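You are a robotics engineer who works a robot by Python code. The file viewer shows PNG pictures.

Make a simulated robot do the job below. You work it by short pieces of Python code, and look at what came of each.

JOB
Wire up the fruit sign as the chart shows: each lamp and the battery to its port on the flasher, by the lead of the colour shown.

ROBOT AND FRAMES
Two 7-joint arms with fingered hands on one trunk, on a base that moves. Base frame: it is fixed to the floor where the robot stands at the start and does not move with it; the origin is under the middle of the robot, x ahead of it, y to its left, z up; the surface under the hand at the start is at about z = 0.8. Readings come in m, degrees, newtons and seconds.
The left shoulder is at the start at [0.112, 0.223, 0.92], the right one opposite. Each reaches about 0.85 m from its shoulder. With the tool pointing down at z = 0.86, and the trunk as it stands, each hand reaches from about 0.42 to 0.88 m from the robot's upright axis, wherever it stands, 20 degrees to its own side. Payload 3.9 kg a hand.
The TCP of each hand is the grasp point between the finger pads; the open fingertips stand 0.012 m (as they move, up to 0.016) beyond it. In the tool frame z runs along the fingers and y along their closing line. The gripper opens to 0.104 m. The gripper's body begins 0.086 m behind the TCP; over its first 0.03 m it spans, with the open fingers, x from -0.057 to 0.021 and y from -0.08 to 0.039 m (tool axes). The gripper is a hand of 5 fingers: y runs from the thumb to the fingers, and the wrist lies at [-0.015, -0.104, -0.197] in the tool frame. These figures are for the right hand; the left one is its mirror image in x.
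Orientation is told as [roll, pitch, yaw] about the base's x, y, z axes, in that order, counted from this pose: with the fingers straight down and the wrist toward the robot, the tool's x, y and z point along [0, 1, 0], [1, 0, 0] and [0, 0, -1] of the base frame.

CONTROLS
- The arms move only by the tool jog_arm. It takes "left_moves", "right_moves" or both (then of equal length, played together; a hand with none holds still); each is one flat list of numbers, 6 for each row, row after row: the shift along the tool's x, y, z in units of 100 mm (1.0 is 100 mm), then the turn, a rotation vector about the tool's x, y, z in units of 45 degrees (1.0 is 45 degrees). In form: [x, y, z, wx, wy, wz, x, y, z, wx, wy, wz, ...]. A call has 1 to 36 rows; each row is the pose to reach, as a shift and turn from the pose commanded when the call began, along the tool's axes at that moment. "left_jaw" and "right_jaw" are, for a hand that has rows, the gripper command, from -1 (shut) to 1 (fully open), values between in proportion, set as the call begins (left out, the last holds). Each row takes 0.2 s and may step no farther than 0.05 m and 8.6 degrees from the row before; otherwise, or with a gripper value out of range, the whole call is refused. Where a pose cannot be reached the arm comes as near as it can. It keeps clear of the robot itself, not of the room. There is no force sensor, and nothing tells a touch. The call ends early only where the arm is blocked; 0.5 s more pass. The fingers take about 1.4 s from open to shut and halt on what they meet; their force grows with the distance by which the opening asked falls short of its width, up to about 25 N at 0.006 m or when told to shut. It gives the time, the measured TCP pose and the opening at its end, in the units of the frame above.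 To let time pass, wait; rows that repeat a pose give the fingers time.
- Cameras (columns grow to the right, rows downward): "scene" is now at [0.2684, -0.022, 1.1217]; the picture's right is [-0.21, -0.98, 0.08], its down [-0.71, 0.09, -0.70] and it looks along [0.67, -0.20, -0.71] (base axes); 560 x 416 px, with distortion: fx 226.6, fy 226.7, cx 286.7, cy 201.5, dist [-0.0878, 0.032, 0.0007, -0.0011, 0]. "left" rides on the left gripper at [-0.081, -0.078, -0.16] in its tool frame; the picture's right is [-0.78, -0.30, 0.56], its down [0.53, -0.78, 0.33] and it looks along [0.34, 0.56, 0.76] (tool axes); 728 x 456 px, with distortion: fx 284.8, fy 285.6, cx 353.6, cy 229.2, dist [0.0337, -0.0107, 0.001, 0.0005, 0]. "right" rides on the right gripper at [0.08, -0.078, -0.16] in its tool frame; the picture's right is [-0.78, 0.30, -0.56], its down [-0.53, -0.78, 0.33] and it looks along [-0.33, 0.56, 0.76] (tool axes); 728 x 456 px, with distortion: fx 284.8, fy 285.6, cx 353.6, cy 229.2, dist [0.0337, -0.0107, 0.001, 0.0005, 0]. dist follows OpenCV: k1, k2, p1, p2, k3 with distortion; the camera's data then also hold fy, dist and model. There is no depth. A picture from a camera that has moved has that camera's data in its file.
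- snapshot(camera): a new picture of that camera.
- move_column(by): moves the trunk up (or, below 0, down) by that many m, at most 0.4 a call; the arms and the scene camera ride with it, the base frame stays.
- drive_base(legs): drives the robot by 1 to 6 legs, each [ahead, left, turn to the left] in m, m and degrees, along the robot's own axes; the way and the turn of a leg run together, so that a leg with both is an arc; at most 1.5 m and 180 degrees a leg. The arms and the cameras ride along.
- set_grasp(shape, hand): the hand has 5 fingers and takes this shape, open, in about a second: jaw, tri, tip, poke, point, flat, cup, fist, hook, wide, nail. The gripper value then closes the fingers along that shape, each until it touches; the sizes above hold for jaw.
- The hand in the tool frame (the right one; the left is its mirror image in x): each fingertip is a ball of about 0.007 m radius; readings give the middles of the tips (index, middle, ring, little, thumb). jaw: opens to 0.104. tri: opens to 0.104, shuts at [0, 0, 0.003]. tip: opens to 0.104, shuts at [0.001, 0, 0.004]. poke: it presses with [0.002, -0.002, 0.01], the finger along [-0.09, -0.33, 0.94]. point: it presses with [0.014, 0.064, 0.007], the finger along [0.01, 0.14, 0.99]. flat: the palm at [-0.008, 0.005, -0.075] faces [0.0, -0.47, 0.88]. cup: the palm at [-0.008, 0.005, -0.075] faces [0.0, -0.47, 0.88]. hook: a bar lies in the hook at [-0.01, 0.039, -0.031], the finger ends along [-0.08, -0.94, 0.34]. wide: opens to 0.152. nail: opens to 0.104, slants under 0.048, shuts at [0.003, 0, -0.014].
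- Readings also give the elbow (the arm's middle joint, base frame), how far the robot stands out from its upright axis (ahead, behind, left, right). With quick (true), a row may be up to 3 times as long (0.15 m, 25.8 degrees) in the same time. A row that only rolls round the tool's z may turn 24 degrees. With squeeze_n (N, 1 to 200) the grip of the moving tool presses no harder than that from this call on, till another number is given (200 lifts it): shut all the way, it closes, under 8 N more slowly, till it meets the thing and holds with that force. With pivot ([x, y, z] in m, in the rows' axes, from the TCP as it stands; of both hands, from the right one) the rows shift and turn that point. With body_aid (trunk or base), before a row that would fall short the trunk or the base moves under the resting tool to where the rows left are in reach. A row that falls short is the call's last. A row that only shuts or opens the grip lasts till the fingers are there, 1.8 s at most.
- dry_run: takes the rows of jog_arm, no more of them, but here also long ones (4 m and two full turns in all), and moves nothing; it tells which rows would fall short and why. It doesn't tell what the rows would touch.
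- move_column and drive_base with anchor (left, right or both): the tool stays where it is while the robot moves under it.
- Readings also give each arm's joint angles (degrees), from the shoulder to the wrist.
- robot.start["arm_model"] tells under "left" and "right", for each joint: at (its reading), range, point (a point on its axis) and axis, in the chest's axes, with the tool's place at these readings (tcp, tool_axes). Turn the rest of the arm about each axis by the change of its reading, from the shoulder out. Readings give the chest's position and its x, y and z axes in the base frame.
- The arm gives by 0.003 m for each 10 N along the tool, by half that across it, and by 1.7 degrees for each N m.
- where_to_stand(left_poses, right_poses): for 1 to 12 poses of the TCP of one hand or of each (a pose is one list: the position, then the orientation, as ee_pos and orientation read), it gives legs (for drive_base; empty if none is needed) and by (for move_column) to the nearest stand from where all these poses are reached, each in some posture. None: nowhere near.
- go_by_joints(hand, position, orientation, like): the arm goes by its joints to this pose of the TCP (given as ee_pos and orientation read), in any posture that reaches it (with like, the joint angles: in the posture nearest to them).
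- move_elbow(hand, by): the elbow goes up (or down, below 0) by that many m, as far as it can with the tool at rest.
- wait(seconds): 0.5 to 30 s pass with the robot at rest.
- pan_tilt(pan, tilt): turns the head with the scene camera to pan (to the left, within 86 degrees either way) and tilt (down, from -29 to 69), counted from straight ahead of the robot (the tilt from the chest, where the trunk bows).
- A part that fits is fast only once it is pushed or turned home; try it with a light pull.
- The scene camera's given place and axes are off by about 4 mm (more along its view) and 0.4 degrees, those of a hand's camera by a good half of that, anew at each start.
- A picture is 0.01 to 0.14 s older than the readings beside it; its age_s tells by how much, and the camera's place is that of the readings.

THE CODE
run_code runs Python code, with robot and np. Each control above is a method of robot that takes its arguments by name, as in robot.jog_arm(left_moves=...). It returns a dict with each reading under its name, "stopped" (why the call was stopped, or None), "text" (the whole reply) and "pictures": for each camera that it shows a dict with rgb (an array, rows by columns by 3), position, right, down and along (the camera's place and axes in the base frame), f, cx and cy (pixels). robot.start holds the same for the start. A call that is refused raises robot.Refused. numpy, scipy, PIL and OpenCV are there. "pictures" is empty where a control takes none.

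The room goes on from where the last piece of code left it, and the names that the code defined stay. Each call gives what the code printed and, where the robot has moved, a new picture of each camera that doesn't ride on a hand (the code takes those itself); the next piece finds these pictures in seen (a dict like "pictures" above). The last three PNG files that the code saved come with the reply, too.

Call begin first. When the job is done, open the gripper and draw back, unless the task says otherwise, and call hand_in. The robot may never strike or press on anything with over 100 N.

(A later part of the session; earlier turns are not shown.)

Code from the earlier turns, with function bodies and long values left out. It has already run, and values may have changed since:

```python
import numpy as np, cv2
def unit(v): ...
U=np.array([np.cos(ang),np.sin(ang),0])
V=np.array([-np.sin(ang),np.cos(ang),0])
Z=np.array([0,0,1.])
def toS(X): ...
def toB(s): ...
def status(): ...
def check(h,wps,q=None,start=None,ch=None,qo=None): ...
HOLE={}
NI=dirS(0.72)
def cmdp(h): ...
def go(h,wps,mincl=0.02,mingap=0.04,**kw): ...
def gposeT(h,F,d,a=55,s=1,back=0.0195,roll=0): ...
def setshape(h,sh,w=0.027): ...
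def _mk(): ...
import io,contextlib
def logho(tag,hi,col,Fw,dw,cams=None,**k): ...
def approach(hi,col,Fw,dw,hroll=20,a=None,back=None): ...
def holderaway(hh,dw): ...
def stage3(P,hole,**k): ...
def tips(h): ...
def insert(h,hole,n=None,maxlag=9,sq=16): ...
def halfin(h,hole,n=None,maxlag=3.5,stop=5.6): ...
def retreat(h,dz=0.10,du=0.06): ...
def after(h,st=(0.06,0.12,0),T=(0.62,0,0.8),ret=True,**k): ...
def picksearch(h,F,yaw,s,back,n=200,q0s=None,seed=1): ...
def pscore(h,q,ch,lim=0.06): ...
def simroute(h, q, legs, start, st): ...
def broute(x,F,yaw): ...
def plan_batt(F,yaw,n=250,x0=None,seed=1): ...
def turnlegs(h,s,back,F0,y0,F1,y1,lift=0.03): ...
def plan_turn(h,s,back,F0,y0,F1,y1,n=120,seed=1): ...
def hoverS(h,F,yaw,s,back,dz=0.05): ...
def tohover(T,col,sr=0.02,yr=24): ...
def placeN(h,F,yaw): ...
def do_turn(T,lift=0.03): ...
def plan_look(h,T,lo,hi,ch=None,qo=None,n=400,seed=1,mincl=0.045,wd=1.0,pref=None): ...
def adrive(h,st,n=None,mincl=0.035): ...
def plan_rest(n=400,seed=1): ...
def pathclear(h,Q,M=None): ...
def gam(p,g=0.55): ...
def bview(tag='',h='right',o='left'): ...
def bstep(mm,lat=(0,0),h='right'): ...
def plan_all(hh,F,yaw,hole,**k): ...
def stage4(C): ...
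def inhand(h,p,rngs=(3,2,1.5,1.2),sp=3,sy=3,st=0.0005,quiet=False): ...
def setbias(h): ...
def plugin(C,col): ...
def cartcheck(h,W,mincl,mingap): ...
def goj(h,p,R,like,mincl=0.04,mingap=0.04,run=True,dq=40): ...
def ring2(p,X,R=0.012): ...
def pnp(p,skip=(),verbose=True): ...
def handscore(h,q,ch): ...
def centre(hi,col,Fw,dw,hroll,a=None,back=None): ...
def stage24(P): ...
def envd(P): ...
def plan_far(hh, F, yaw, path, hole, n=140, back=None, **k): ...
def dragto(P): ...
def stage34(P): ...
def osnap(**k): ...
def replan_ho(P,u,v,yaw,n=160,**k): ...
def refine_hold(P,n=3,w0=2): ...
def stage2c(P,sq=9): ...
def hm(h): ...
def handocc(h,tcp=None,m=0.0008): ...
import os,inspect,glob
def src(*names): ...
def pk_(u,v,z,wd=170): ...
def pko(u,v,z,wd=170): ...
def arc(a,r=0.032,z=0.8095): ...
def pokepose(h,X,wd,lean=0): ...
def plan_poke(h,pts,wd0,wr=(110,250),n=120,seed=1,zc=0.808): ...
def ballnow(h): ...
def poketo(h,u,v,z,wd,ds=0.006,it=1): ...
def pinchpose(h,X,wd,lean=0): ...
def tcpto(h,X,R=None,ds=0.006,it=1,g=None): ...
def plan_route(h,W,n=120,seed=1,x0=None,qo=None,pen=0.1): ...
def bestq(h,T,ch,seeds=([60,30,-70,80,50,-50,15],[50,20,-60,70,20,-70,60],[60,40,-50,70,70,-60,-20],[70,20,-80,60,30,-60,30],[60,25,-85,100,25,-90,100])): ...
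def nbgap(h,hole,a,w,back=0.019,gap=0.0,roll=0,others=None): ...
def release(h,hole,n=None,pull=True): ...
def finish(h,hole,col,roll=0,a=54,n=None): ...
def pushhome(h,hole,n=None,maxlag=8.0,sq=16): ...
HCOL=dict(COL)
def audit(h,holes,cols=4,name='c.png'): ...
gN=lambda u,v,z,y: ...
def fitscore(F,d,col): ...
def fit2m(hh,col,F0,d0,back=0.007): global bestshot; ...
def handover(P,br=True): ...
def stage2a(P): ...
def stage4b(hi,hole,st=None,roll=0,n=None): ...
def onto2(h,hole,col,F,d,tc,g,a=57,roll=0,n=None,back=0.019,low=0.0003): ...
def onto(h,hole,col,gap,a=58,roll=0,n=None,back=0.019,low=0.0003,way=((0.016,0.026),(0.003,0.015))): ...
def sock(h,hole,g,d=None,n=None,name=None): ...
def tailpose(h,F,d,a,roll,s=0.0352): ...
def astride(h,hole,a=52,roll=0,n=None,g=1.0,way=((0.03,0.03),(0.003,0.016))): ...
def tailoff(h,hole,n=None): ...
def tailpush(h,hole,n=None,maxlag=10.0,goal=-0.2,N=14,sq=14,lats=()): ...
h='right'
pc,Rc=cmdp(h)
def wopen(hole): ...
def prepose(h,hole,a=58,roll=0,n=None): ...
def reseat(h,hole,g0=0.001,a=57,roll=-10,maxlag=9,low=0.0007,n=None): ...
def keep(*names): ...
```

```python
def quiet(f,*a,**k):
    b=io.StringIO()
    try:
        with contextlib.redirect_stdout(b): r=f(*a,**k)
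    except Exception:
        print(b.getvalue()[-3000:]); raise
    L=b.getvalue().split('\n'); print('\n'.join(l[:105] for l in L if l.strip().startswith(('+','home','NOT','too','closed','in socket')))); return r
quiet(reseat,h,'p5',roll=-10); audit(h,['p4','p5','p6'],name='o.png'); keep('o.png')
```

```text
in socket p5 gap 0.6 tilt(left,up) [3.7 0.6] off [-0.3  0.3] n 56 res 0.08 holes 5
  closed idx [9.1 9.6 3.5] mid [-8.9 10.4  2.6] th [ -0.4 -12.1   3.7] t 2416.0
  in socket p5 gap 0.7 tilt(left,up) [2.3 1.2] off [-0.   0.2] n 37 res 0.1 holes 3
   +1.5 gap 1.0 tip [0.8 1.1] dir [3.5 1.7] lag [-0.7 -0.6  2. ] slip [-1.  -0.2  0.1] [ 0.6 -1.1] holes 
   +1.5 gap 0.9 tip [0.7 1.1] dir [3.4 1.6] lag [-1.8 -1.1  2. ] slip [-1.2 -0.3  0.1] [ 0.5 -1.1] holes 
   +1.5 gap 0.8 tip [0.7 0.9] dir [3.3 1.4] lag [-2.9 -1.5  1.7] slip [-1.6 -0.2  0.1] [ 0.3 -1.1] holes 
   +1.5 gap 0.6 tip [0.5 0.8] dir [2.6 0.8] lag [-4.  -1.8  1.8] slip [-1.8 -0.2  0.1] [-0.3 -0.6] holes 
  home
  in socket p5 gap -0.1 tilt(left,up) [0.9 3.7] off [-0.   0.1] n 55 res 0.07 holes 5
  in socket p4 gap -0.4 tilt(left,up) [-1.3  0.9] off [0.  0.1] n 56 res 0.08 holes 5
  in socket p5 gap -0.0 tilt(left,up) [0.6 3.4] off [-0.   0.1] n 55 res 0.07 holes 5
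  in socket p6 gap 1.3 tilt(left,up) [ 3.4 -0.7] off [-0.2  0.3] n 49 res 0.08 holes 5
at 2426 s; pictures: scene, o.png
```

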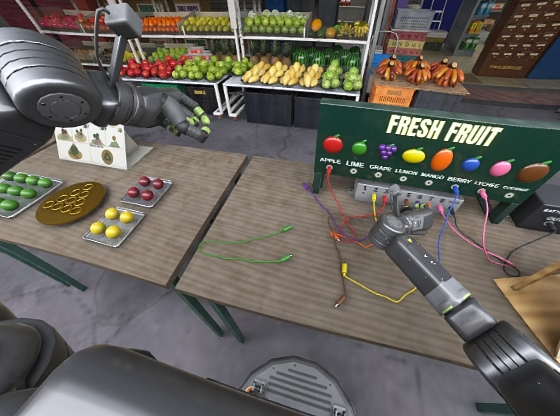

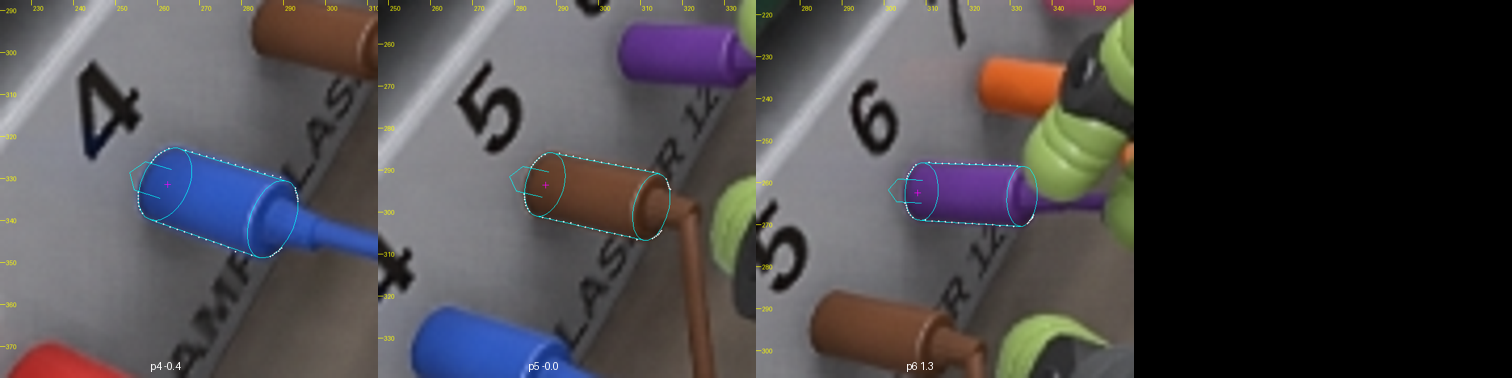

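```python
quiet(reseat,h,'p6',roll=-8); audit(h,['p5','p6','p7'],name='o.png')
quiet(reseat,h,'p7',g0=0.002,roll=-8); audit(h,['p5','p6','p7','p8'],name='o.png'); keep('o.png')
```

```text
in socket p6 gap 1.1 tilt(left,up) [4.4 0.4] off [-0.2  0.3] n 56 res 0.11 holes 5
  closed idx [ 9.3 10.6  5.2] mid [-9.   6.2  3.9] th [ -0.7 -13.1   2.2] t 2435.4
  closed idx [ 9.  10.6  3.6] mid [-9.1  5.9  4. ] th [  0.3 -13.1   3.1] t 2438.8
  closed idx [ 8.7 10.7  3.9] mid [-8.2  8.4  4.9] th [  0.  -13.2   3.6] t 2442.4
  in socket p6 gap 0.4 tilt(left,up) [ 1.9 -1.2] off [-0.2  0.3] n 41 res 0.09 holes 4
   +1.5 gap 0.2 tip [ 0.2 -0. ] dir [ 3.6 -3.2] lag [ 0.4 -1.2 -0.9] slip [ 0.4  0.2 -0.2] [-1.8 -1.9] ho
   +1.5 gap 0.3 tip [0.3 0.2] dir [ 4.  -3.6] lag [-0.5 -1.5 -0.2] slip [-0.3  0.4 -0.3] [-2.1 -2.5] hole
   +1.5 gap 0.4 tip [0.3 0.3] dir [ 3.7 -3.4] lag [-1.9 -1.6  0.1] slip [-0.5  0.7 -0.5] [-2.  -2.3] hole
  home
  in socket p6 gap 0.3 tilt(left,up) [ 2.  -2.6] off [-0.2  0.2] n 56 res 0.06 holes 5
  in socket p5 gap -0.0 tilt(left,up) [0.1 2.6] off [-0.   0.1] n 56 res 0.06 holes 5
  in socket p6 gap 0.3 tilt(left,up) [ 2.1 -2.5] off [-0.2  0.2] n 56 res 0.07 holes 5
  in socket p7 gap 2.3 tilt(left,up) [ 2.4 -1.5] off [-0.2  0.2] n 49 res 0.05 holes 5
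  in socket p7 gap 2.3 tilt(left,up) [ 2.9 -1.4] off [-0.3  0.3] n 55 res 0.08 holes 4
  closed idx [10.3 10.   3.2] mid [-8.7  9.1  4.2] th [ -0.1 -11.7   2.4] t 2462.2
  in socket p7 gap 2.0 tilt(left,up) [ 2.8 -1.8] off [-0.1  0.2] n 39 res 0.09 holes 4
   +1.5 gap 2.2 tip [0.7 0.7] dir [ 3.9 -1.7] lag [-0.7 -1.1 -0.3] slip [-0.7  0.7 -0.5] [ 0.2 -1.2] hole
   +1.5 gap 2.2 tip [0.8 0.6] dir [ 4.4 -2.4] lag [-1.5 -1.7  0.1] slip [-1.2  0.7 -0.5] [-0.3 -1.8] hole
   +1.5 gap 2.1 tip [0.8 0.6] dir [ 4.5 -2.5] lag [-2.7 -2.2  0.4] slip [-1.5  0.7 -0.5] [-0.4 -2. ] hole
   +1.5 gap 1.1 tip [0.9 0.4] dir [ 4.6 -2.2] lag [-2.7 -2.6  0.4] slip [-2.   0.7 -0.5] [-0.1 -2.1] hole
   +1.5 gap 1.0 tip [0.9 0.4] dir [ 4.1 -2.6] lag [-4.2 -2.9  0.9] slip [-2.   0.7 -0.5] [-0.5 -1.8] hole
   +1.5 gap 0.9 tip [0.8 0.6] dir [ 4.1 -2.1] lag [-5.1 -3.4  1.1] slip [-2.5  0.7 -0.5] [ 0.  -1.8] hole
   +1.5 gap 0.6 tip [0.8 0.2] dir [ 3.8 -2.3] lag [-5.2 -3.8  1. ] slip [-3.5  0.7 -0.5] [-0.3 -1.6] hole
  home
  in socket p7 gap -0.1 tilt(left,up) [ 0.  -2.3] off [-0.2  0.2] n 56 res 0.05 holes 5
  in socket p5 gap -0.3 tilt(left,up) [0.1 4.2] off [-0.1  0.1] n 56 res 0.04 holes 5
  in socket p6 gap 0.1 tilt(left,up) [-3.5  1. ] off [0.2 0. ] n 56 res 0.07 holes 5
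  in socket p7 gap -0.1 tilt(left,up) [ 0.1 -2.3] off [-0.2  0.2] n 56 res 0.06 holes 5
  in socket p8 gap 1.7 tilt(left,up) [ 2.4 -1.6] off [-0.3  0.3] n 48 res 0.12 holes 4
at 2474 s; pictures: scene, o.png
```

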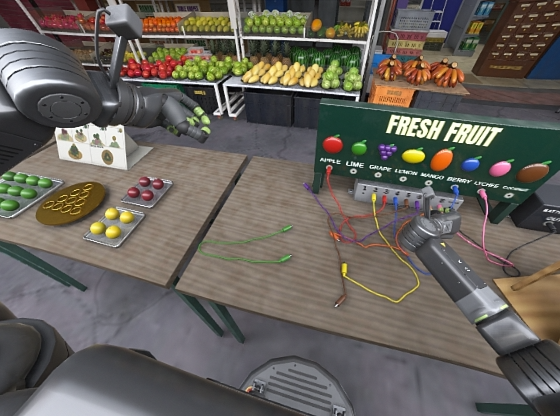

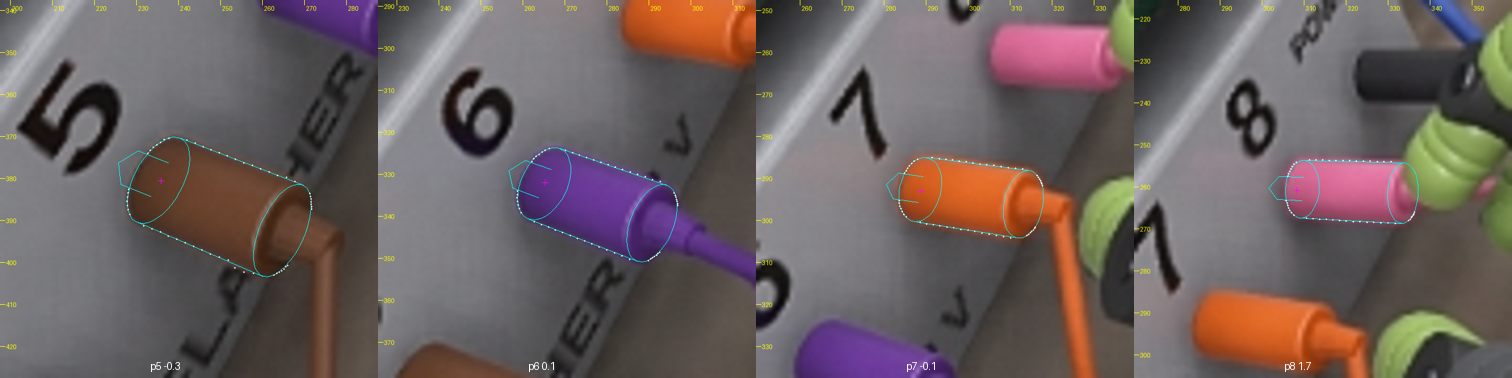

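```python
status()
import inspect
for n in ['reseat','audit','quiet']:
    try:
        src(n)
    except Exception as e:
        print(n,e)
```

```text
base [ 0.114  0.178 -0.3  ] chest z 1.2107 gap 0.442
  left [0.5322 0.446  1.2012] [ 74.  81. -42. 131.  76. -72.  95.] (0.265, 'palm-table') open 0.0274
  right [ 0.7509 -0.1341  0.8852] [ 38.  27. -48.  80. -24. -78. 147.] (0.101, 'flange-table') open 0.0183
# n/a
reseat
# n/a
audit
# n/a
quiet
at 2474 s; pictures: none, as the robot has not moved
```

```python
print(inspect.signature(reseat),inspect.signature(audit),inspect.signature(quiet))
quiet(reseat,'right','p8',g0=0.002,roll=-8)
status()
```

```text
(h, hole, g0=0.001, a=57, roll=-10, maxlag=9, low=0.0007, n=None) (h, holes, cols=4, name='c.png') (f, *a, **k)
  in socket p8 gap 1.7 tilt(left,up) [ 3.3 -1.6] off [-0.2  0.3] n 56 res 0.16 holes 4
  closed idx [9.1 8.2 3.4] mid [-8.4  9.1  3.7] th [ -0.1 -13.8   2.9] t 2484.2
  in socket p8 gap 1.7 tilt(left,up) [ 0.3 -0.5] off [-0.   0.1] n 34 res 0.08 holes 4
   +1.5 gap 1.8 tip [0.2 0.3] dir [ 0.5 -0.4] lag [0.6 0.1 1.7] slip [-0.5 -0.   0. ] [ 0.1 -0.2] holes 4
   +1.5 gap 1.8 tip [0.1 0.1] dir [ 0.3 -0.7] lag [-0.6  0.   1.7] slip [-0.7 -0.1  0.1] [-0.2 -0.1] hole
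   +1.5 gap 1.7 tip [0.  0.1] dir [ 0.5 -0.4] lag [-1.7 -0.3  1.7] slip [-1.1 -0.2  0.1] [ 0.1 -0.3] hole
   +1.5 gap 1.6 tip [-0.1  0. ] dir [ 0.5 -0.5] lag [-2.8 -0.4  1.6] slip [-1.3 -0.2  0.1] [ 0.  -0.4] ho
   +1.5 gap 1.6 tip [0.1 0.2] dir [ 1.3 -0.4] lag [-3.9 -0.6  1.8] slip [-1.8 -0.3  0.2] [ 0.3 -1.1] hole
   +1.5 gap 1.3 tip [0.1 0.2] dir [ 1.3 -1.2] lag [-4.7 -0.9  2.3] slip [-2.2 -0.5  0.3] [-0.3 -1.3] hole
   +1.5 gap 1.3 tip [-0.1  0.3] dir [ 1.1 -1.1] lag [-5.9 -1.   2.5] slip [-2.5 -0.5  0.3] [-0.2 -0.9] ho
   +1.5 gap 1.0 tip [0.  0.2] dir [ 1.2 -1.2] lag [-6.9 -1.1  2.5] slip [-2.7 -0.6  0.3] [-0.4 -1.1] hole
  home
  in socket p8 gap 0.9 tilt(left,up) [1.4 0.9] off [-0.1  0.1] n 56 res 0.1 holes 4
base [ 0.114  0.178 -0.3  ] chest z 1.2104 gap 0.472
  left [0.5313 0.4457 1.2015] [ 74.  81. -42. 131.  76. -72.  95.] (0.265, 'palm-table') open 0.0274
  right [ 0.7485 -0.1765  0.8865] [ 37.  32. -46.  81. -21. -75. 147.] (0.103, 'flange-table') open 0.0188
at 2496 s; pictures: scene, c.png, s.png
```

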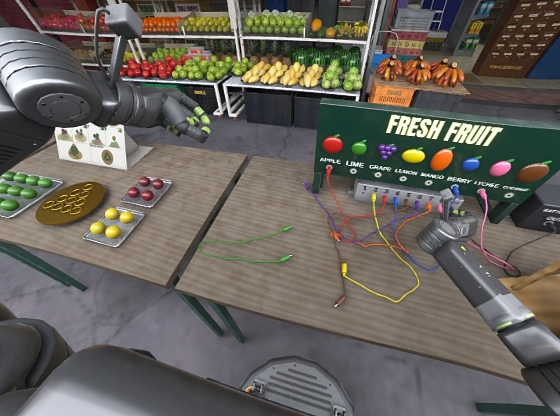

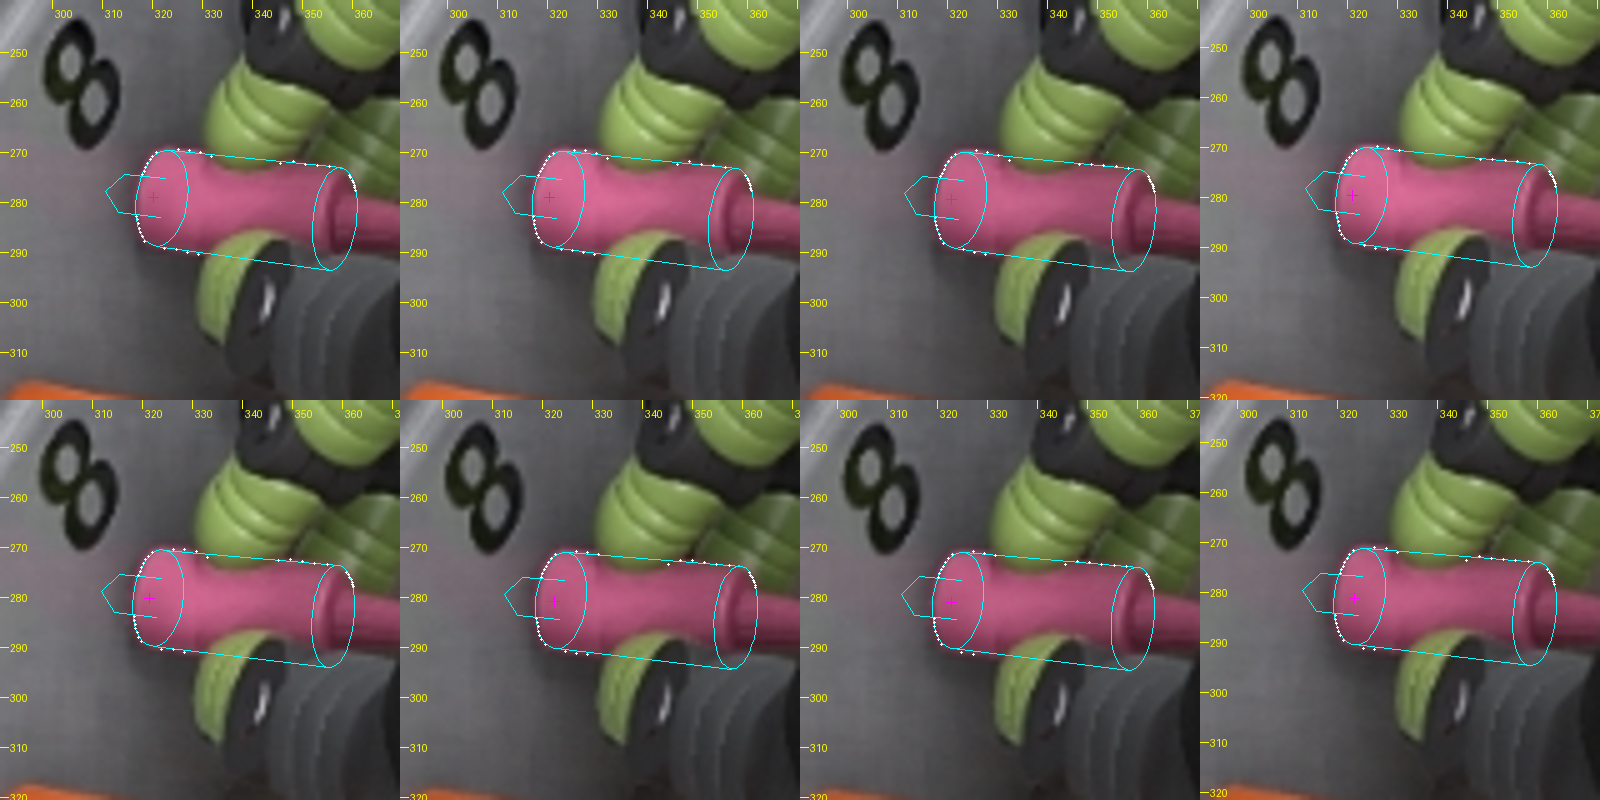

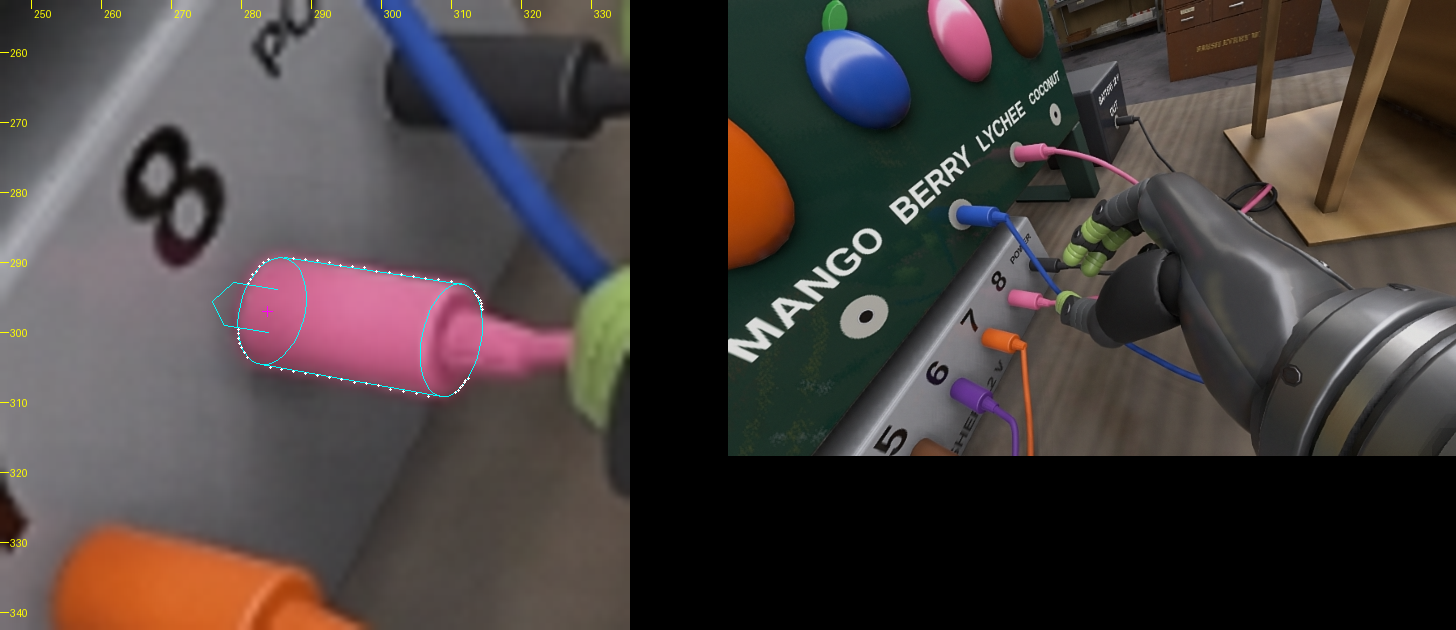

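```python
quiet(reseat,'right','p8',g0=0.001,roll=-8)
status()
```

```text
in socket p8 gap 0.8 tilt(left,up) [1.5 1.2] off [-0.1  0.2] n 56 res 0.1 holes 4
  closed idx [9.3 7.7 4.3] mid [-9.   9.7  4.1] th [ -0.2 -14.5   3.2] t 2505.2
  closed idx [ 8.8 10.1  3.4] mid [-7.8 10.7  3.1] th [  0.7 -13.4   3.2] t 2508.8
  in socket p8 gap 0.7 tilt(left,up) [0.5 0.2] off [-0.   0.1] n 39 res 0.11 holes 4
   +1.5 gap 0.8 tip [0.3 0.6] dir [ 2.5 -0.6] lag [ 0.6  0.1 -0.2] slip [-0.1  0.8 -0.5] [-0.7 -2.1] hole
   +1.5 gap 0.7 tip [0.3 0.4] dir [ 2.7 -1. ] lag [-0.5 -0.4 -0.2] slip [-0.5  0.7 -0.5] [-1.  -2.4] hole
   +1.5 gap 0.8 tip [0.4 0.3] dir [ 2.7 -1.5] lag [-1.8 -0.6  0.1] slip [-0.8  0.7 -0.4] [-1.5 -2.4] hole
   +1.5 gap 1.0 tip [0.2 0.4] dir [ 1.9 -1.7] lag [-3.1 -0.6  0.3] slip [-1.1  0.8 -0.5] [-1.7 -1.8] hole
   +1.5 gap 0.9 tip [0.1 0.3] dir [ 2.1 -1.2] lag [-4.2 -1.   0.2] slip [-1.4  0.8 -0.5] [-1.2 -1.9] hole
  home
  in socket p8 gap 0.7 tilt(left,up) [ 2.2 -0.9] off [-0.2  0.2] n 56 res 0.1 holes 4
base [ 0.114  0.178 -0.3  ] chest z 1.211 gap 0.471
  left [0.5319 0.4447 1.2003] [ 74.  81. -42. 131.  76. -72.  95.] (0.264, 'palm-table') open 0.0274
  right [ 0.7471 -0.1733  0.8888] [ 37.  31. -46.  80. -23. -76. 147.] (0.104, 'flange-table') open 0.019
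at 2519 s; pictures: scene, c.png, s.png
```

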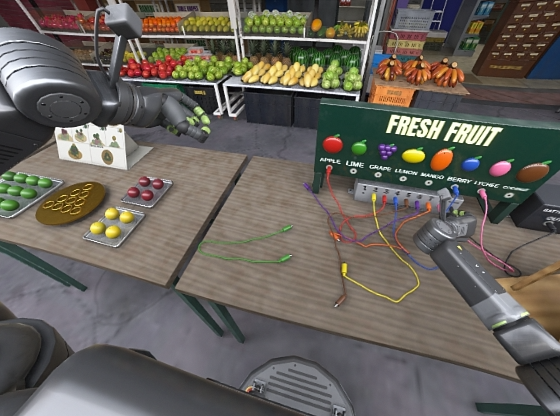

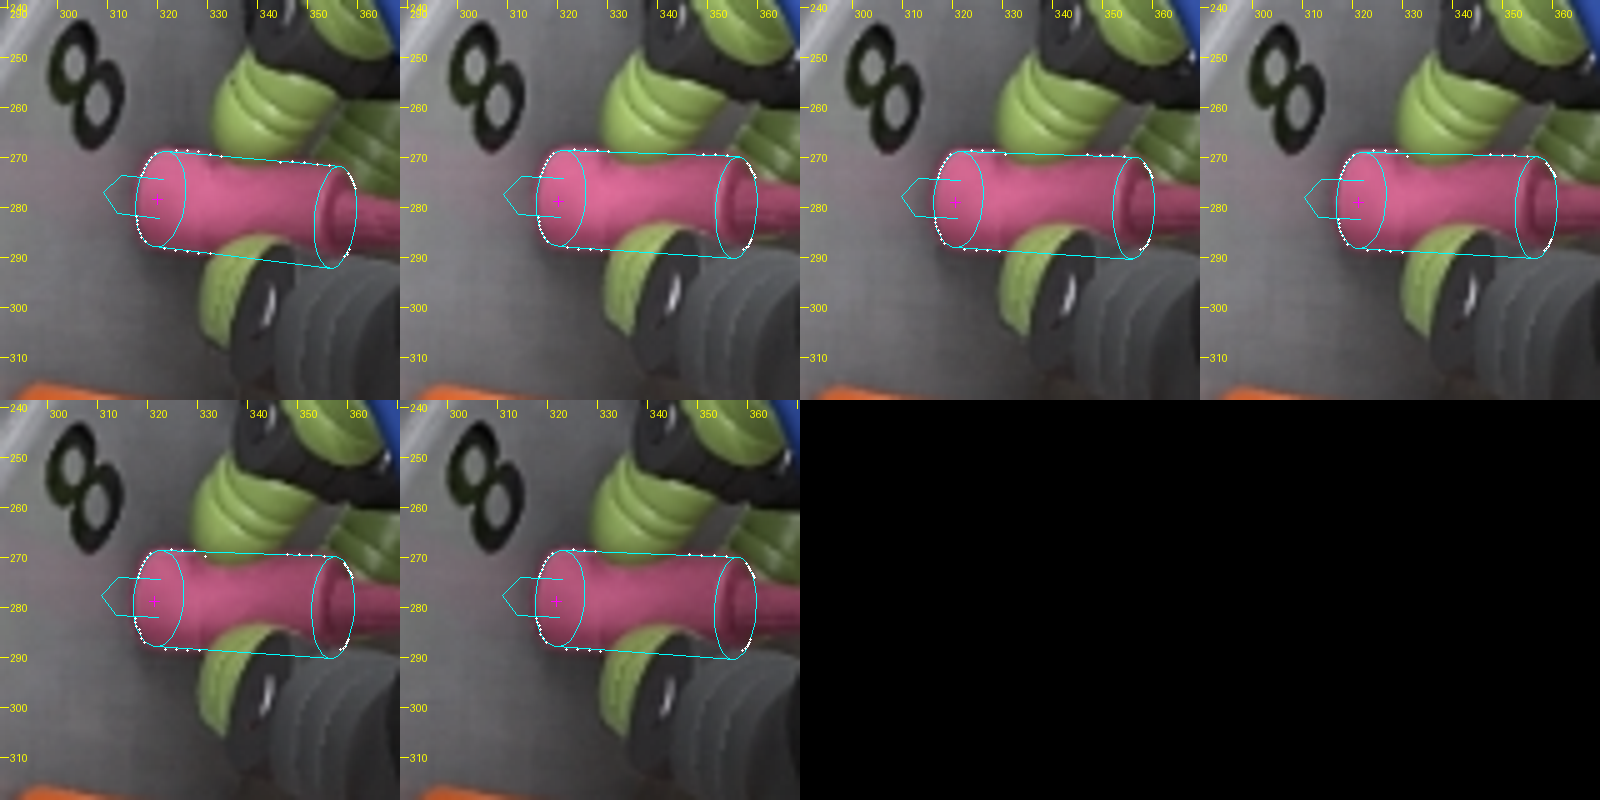

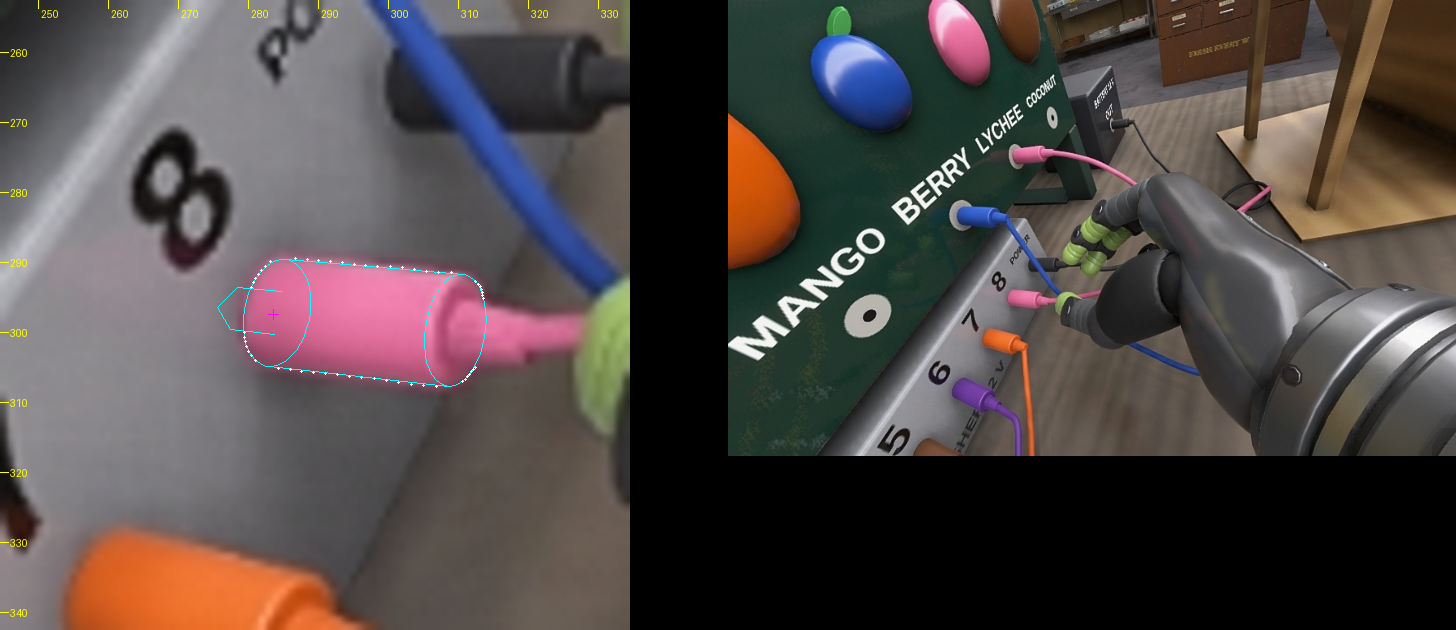

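```python
quiet(reseat,'right','p9',g0=0.0015,roll=-8)
audit('right',['p6','p7','p8','p9','berry','lychee'],name='o.png'); status()
```

```text
in socket p9 gap 1.4 tilt(left,up) [ 4.6 -2.1] off [-0.4  0.4] n 43 res 0.14 holes 4
  closed idx [9.1 8.9 3.3] mid [-8.6  9.8  4.2] th [ -0.1 -13.2   3.5] t 2529.6
  in socket p9 gap 1.2 tilt(left,up) [ 0.6 -0.1] off [-0.   0.1] n 33 res 0.1 holes 4
   +1.5 gap 1.6 tip [0.3 0.6] dir [ 0.9 -0.4] lag [ 0.7 -0.  -0. ] slip [-0.8  0.   0. ] [-0.2 -0.3] hole
   +1.5 gap 1.6 tip [0.5 0.5] dir [ 1.3 -0.2] lag [-0.6 -0.3  0. ] slip [-1.  -0.3  0.1] [-0.  -0.6] hole
   +1.5 gap 1.4 tip [0.4 0.8] dir [1.8 0.7] lag [-1.7 -0.7 -0.2] slip [-1.3 -0.4  0.1] [ 1.  -1.1] holes 
   +1.5 gap 1.4 tip [0.4 1.1] dir [1.8 0.1] lag [-3.1 -0.9  0.4] slip [-1.4 -0.3  0.1] [ 0.4 -1.1] holes 
   +1.5 gap 1.0 tip [0.5 1.3] dir [1.5 0.9] lag [-3.9 -0.9  0.3] slip [-1.7 -0.4  0.1] [ 1.2 -0.8] holes 
   +1.5 gap 0.6 tip [0.7 0.7] dir [ 1.8 -0.2] lag [-4.7 -1.1  0.3] slip [-2.  -0.5  0.3] [ 0.2 -1.2] hole
   +1.5 gap 0.4 tip [0.5 0.8] dir [ 1.  -0.7] lag [-5.2 -1.2  0.8] slip [-2.8 -0.6  0.3] [-0.4 -0.6] hole
  home
  in socket p9 gap -0.2 tilt(left,up) [ 0.1 -0. ] off [-0.2  0.2] n 55 res 0.09 holes 4
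  in socket p6 gap 0.4 tilt(left,up) [-3.7 -1.2] off [0.3 0. ] n 28 res 0.04 holes 4
  in socket p7 gap -0.1 tilt(left,up) [-1.8 -0.4] off [0.1 0.1] n 56 res 0.1 holes 4
  in socket p8 gap 0.3 tilt(left,up) [1.8 0.2] off [-0.1  0.2] n 56 res 0.13 holes 4
  in socket p9 gap -0.2 tilt(left,up) [ 0.  -0.1] off [-0.3  0.2] n 55 res 0.08 holes 4
  in socket berry gap 1.6 tilt(left,up) [0.5 3. ] off [0.2 0.1] n 56 res 0.14 holes 4
  in socket lychee gap 0.3 tilt(left,up) [1.5 0.2] off [ 0.2 -0. ] n 56 res 0.12 holes 4
base [ 0.114  0.178 -0.3  ] chest z 1.2111 gap 0.477
  left [0.5329 0.4447 1.2017] [ 74.  81. -42. 131.  76. -72.  95.] (0.265, 'palm-table') open 0.0274
  right [ 0.7491 -0.2107  0.8892] [ 37.  36. -45.  80. -20. -70. 147.] (0.106, 'flange-table') open 0.0163
at 2541 s; pictures: scene, c.png, s.png, o.png
```

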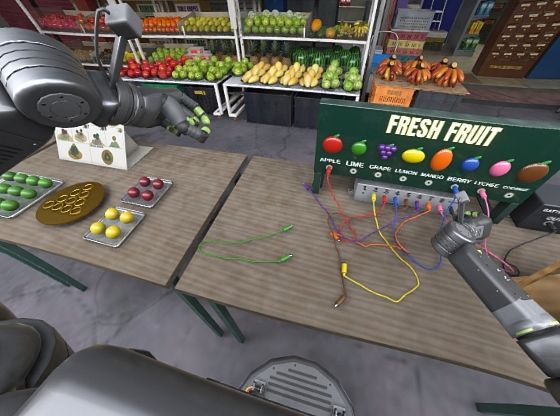

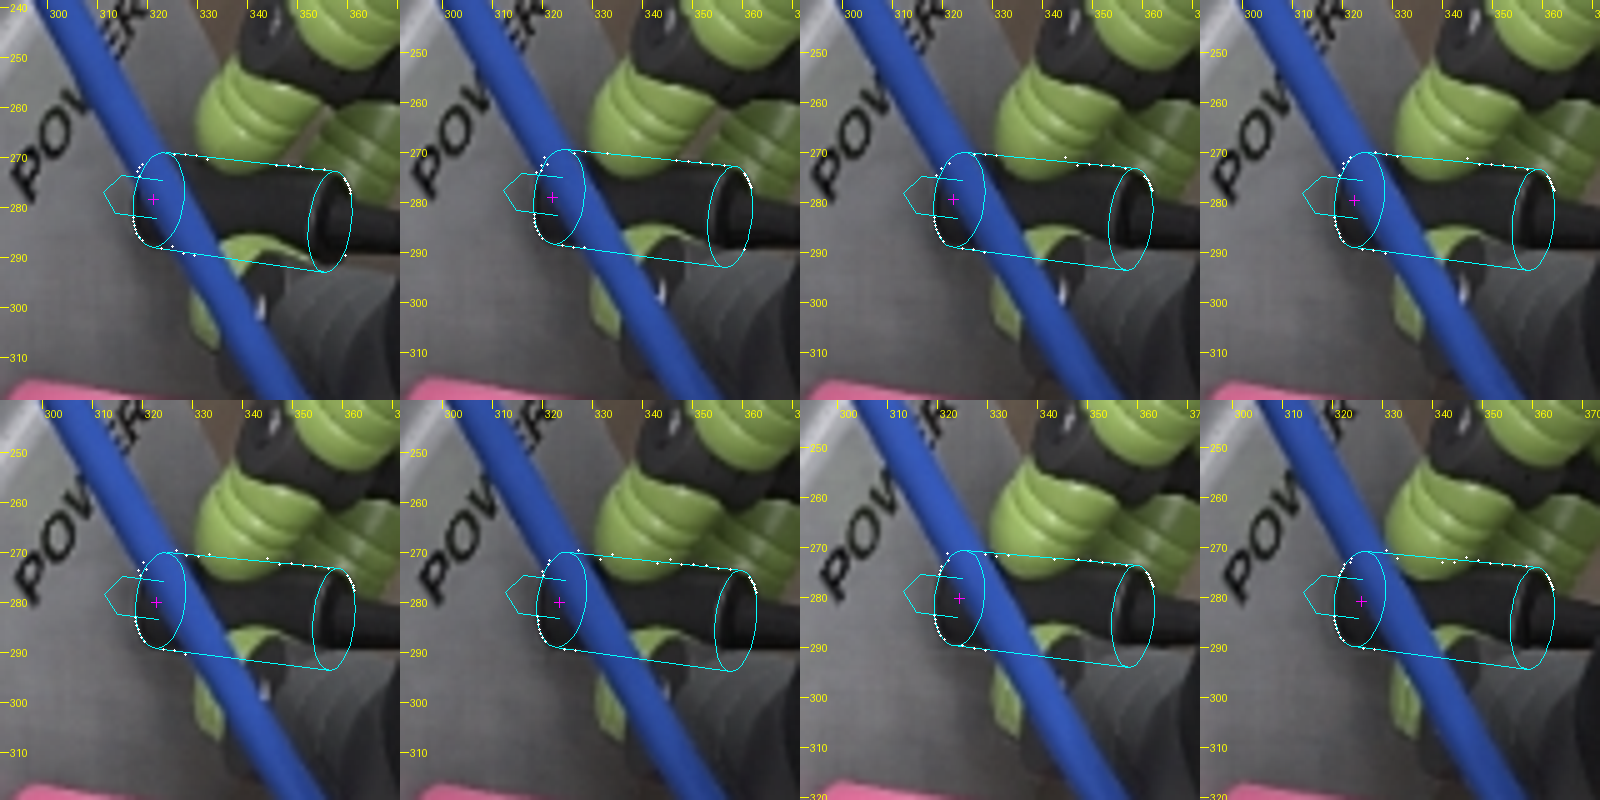

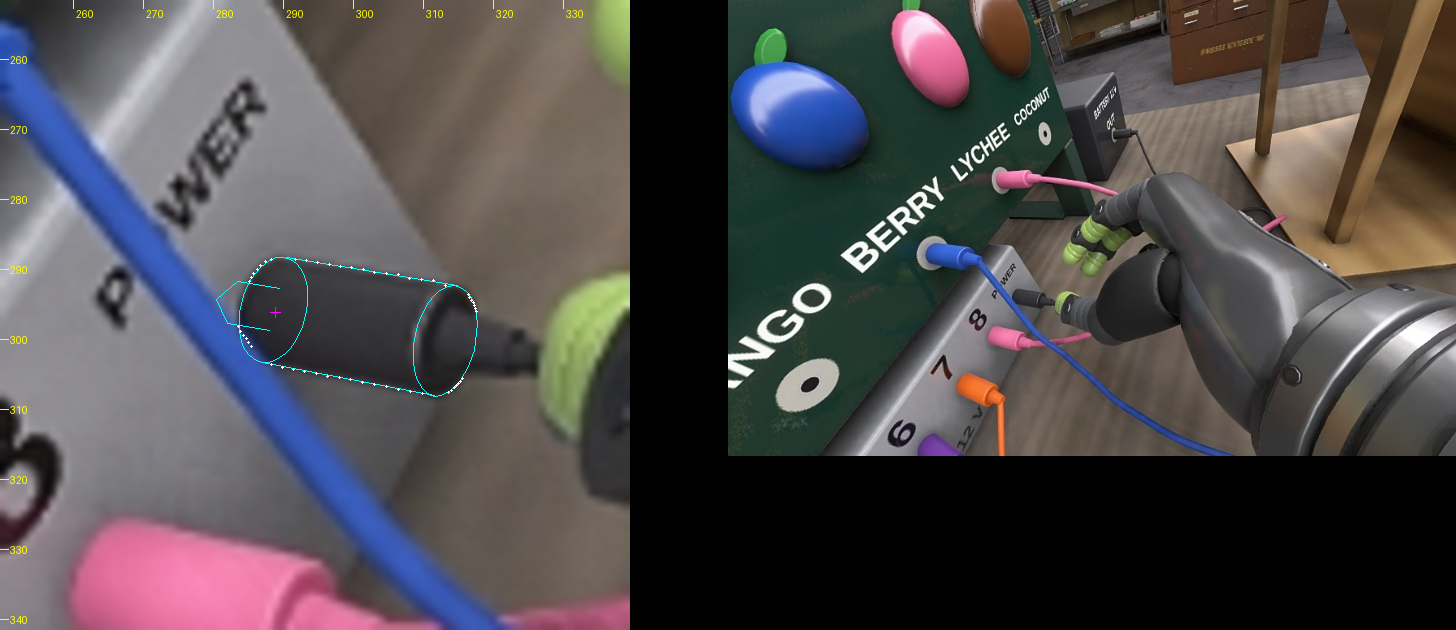

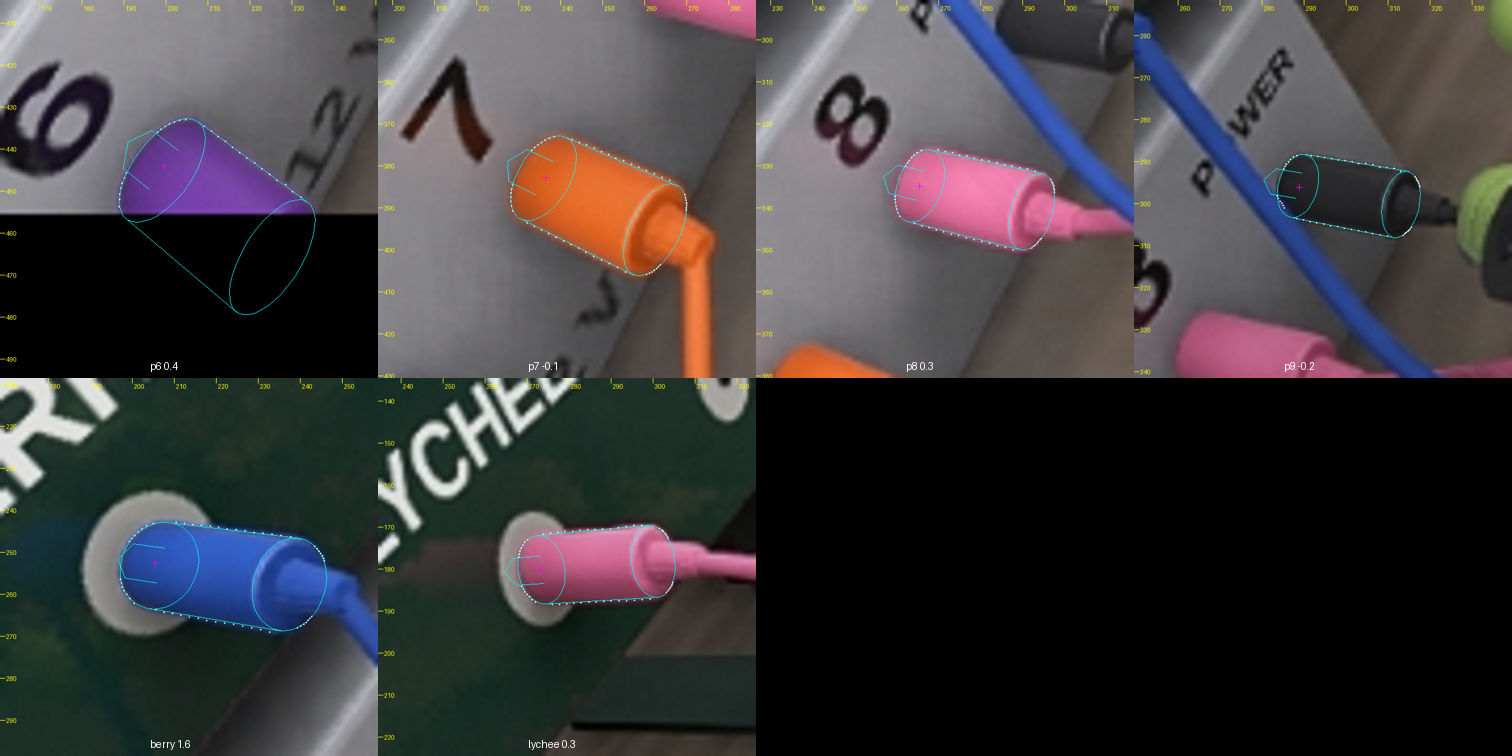

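```python
print({k:toS(v).round(4).tolist() for k,v in HOLE.items()})
pc,Rc=cmdp('right')
go('right',[(pc-U*0.02-V*0.015+Z*0.03,Rc),(pc-U*0.02-V*0.015+Z*0.10,Rc),(pc+U*0.03+V*0.02+Z*0.10,Rc)],ds=0.015,quiet=True)
status()
audit('right',['berry','lychee'],name='o.png')
```

```text
{'apple': [0.8246, 0.2249, 0.935], 'lime': [0.8256, 0.143, 0.935], 'grape': [0.8266, 0.061, 0.935], 'lemon': [0.8277, -0.021, 0.935], 'mango': [0.8287, -0.103, 0.935], 'berry': [0.8297, -0.185, 0.935], 'lychee': [0.8307, -0.267, 0.935], 'coconut': [0.8318, -0.349, 0.935], 'p1': [0.8262, 0.0901, 0.8448], 'p2': [0.8267, 0.0521, 0.8448], 'p3': [0.8272, 0.0141, 0.8448], 'p4': [0.8277, -0.0239, 0.8448], 'p5': [0.8281, -0.0619, 0.8448], 'p6': [0.8286, -0.0999, 0.8448], 'p7': [0.8291, -0.1379, 0.8448], 'p8': [0.8296, -0.1759, 0.8448], 'p9': [0.83, -0.2139, 0.8448], 'batt': [0.8341, -0.5222, 0.845]}
base [ 0.114  0.178 -0.3  ] chest z 1.211 gap 0.465
  left [0.5333 0.4447 1.2016] [ 74.  81. -42. 131.  76. -72.  95.] (0.264, 'palm-table') open 0.0274
  right [ 0.779  -0.1915  0.9885] [ 47.  35. -43.  84. -13. -78. 136.] (0.089, 'palm-sign') open 0.0163
  in socket berry gap 1.3 tilt(left,up) [-0.7  2.6] off [0. 0.] n 41 res 0.06 holes 3
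  in socket lychee gap 1.0 tilt(left,up) [ 0.5 -0.8] off [-0.  0.] n 2 res 0.08 holes 3
at 2546 s; pictures: scene, o.png
```

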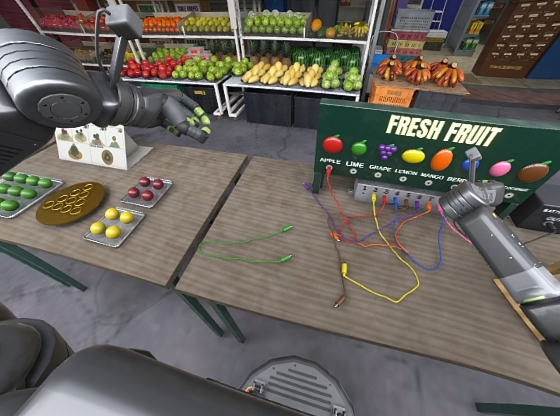

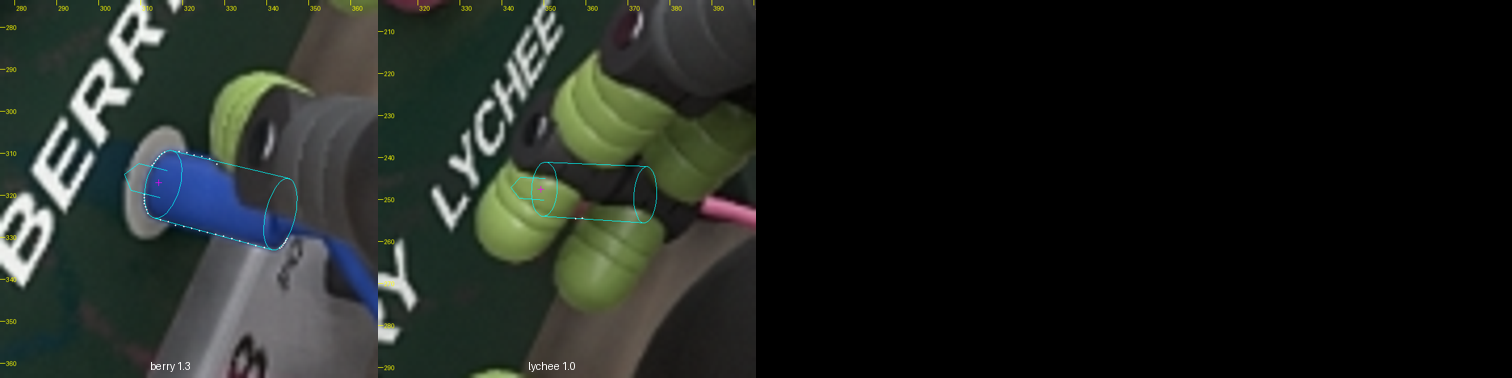

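```python
quiet(reseat,'right','berry',g0=0.0013,roll=-8)
audit('right',['p7','p8','p9','berry','lychee'],name='o.png'); status()
```

```text
in socket berry gap 1.4 tilt(left,up) [0.2 2.5] off [0.1 0.1] n 54 res 0.12 holes 3
  closed idx [7.3 9.7 3.9] mid [-9.8  9.6  4.6] th [ -0.4 -12.9   3.1] t 2554.8
  in socket berry gap 1.3 tilt(left,up) [-0.3  2.1] off [ 0.2 -0. ] n 38 res 0.11 holes 4
   +1.5 gap 1.3 tip [0.5 0.6] dir [0.1 2.3] lag [ 0.8  0.1 -0.1] slip [-0.3 -0.  -0.1] [ 0.2 -0.5] holes 
   +1.5 gap 1.4 tip [0.5 0.7] dir [0.4 2.3] lag [-0.4 -0.2 -0.3] slip [-0.6 -0.1 -0.1] [ 0.4 -0.7] holes 
   +1.5 gap 1.3 tip [0.4 0.5] dir [0.2 1.8] lag [-1.6 -0.2 -0.4] slip [-0.9 -0.1  0. ] [-0.1 -0.6] holes 
   +1.5 gap 1.4 tip [0.6 0.7] dir [0.4 2. ] lag [-3.  -0.1 -0.5] slip [-1.  -0.1 -0. ] [ 0.1 -0.8] holes 
   +1.5 gap 0.8 tip [0.5 0.7] dir [-0.4  1.5] lag [-3.2  0.3 -0.5] slip [-1.8  0.  -0. ] [-0.6 -0.1] hole
   +1.5 gap 0.4 tip [0.6 0.9] dir [0.2 0.6] lag [-3.9  0.1  0. ] slip [-2.1 -0.1  0.1] [-1.3 -0.7] holes 
   +1.5 gap 0.3 tip [0.7 0.9] dir [0.8 0.2] lag [-5.  -0.2  0.3] slip [-2.5 -0.2  0.1] [-1.7 -1.4] holes 
  home
  in socket berry gap -0.1 tilt(left,up) [0.5 1.5] off [0.  0.1] n 56 res 0.13 holes 4
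  in socket p7 gap 0.2 tilt(left,up) [-1.6 -0.4] off [0.1 0. ] n 56 res 0.11 holes 4
  in socket p8 gap 0.8 tilt(left,up) [ 0.6 -2.6] off [-0.1  0.1] n 56 res 0.13 holes 4
  in socket p9 gap -2.4 tilt(left,up) [-0.8 -0.3] off [ 0.1 -0. ] n 11 res 0.09 holes 4
  in socket berry gap -0.1 tilt(left,up) [0.4 1.4] off [0.  0.1] n 56 res 0.12 holes 4
  in socket lychee gap -3.8 tilt(left,up) [ 1.2 -0.2] off [ 0.1 -0. ] n 45 res 0.18 holes 4
base [ 0.114  0.178 -0.3  ] chest z 1.2094 gap 0.452
  left [0.5325 0.4448 1.2002] [ 74.  81. -42. 131.  76. -72.  95.] (0.265, 'palm-table') open 0.0274
  right [ 0.749  -0.1847  0.9809] [ 42.  36. -44.  91. -17. -83. 140.] (0.122, 'palm-sign') open 0.0264
at 2567 s; pictures: scene, c.png, s.png, o.png
```

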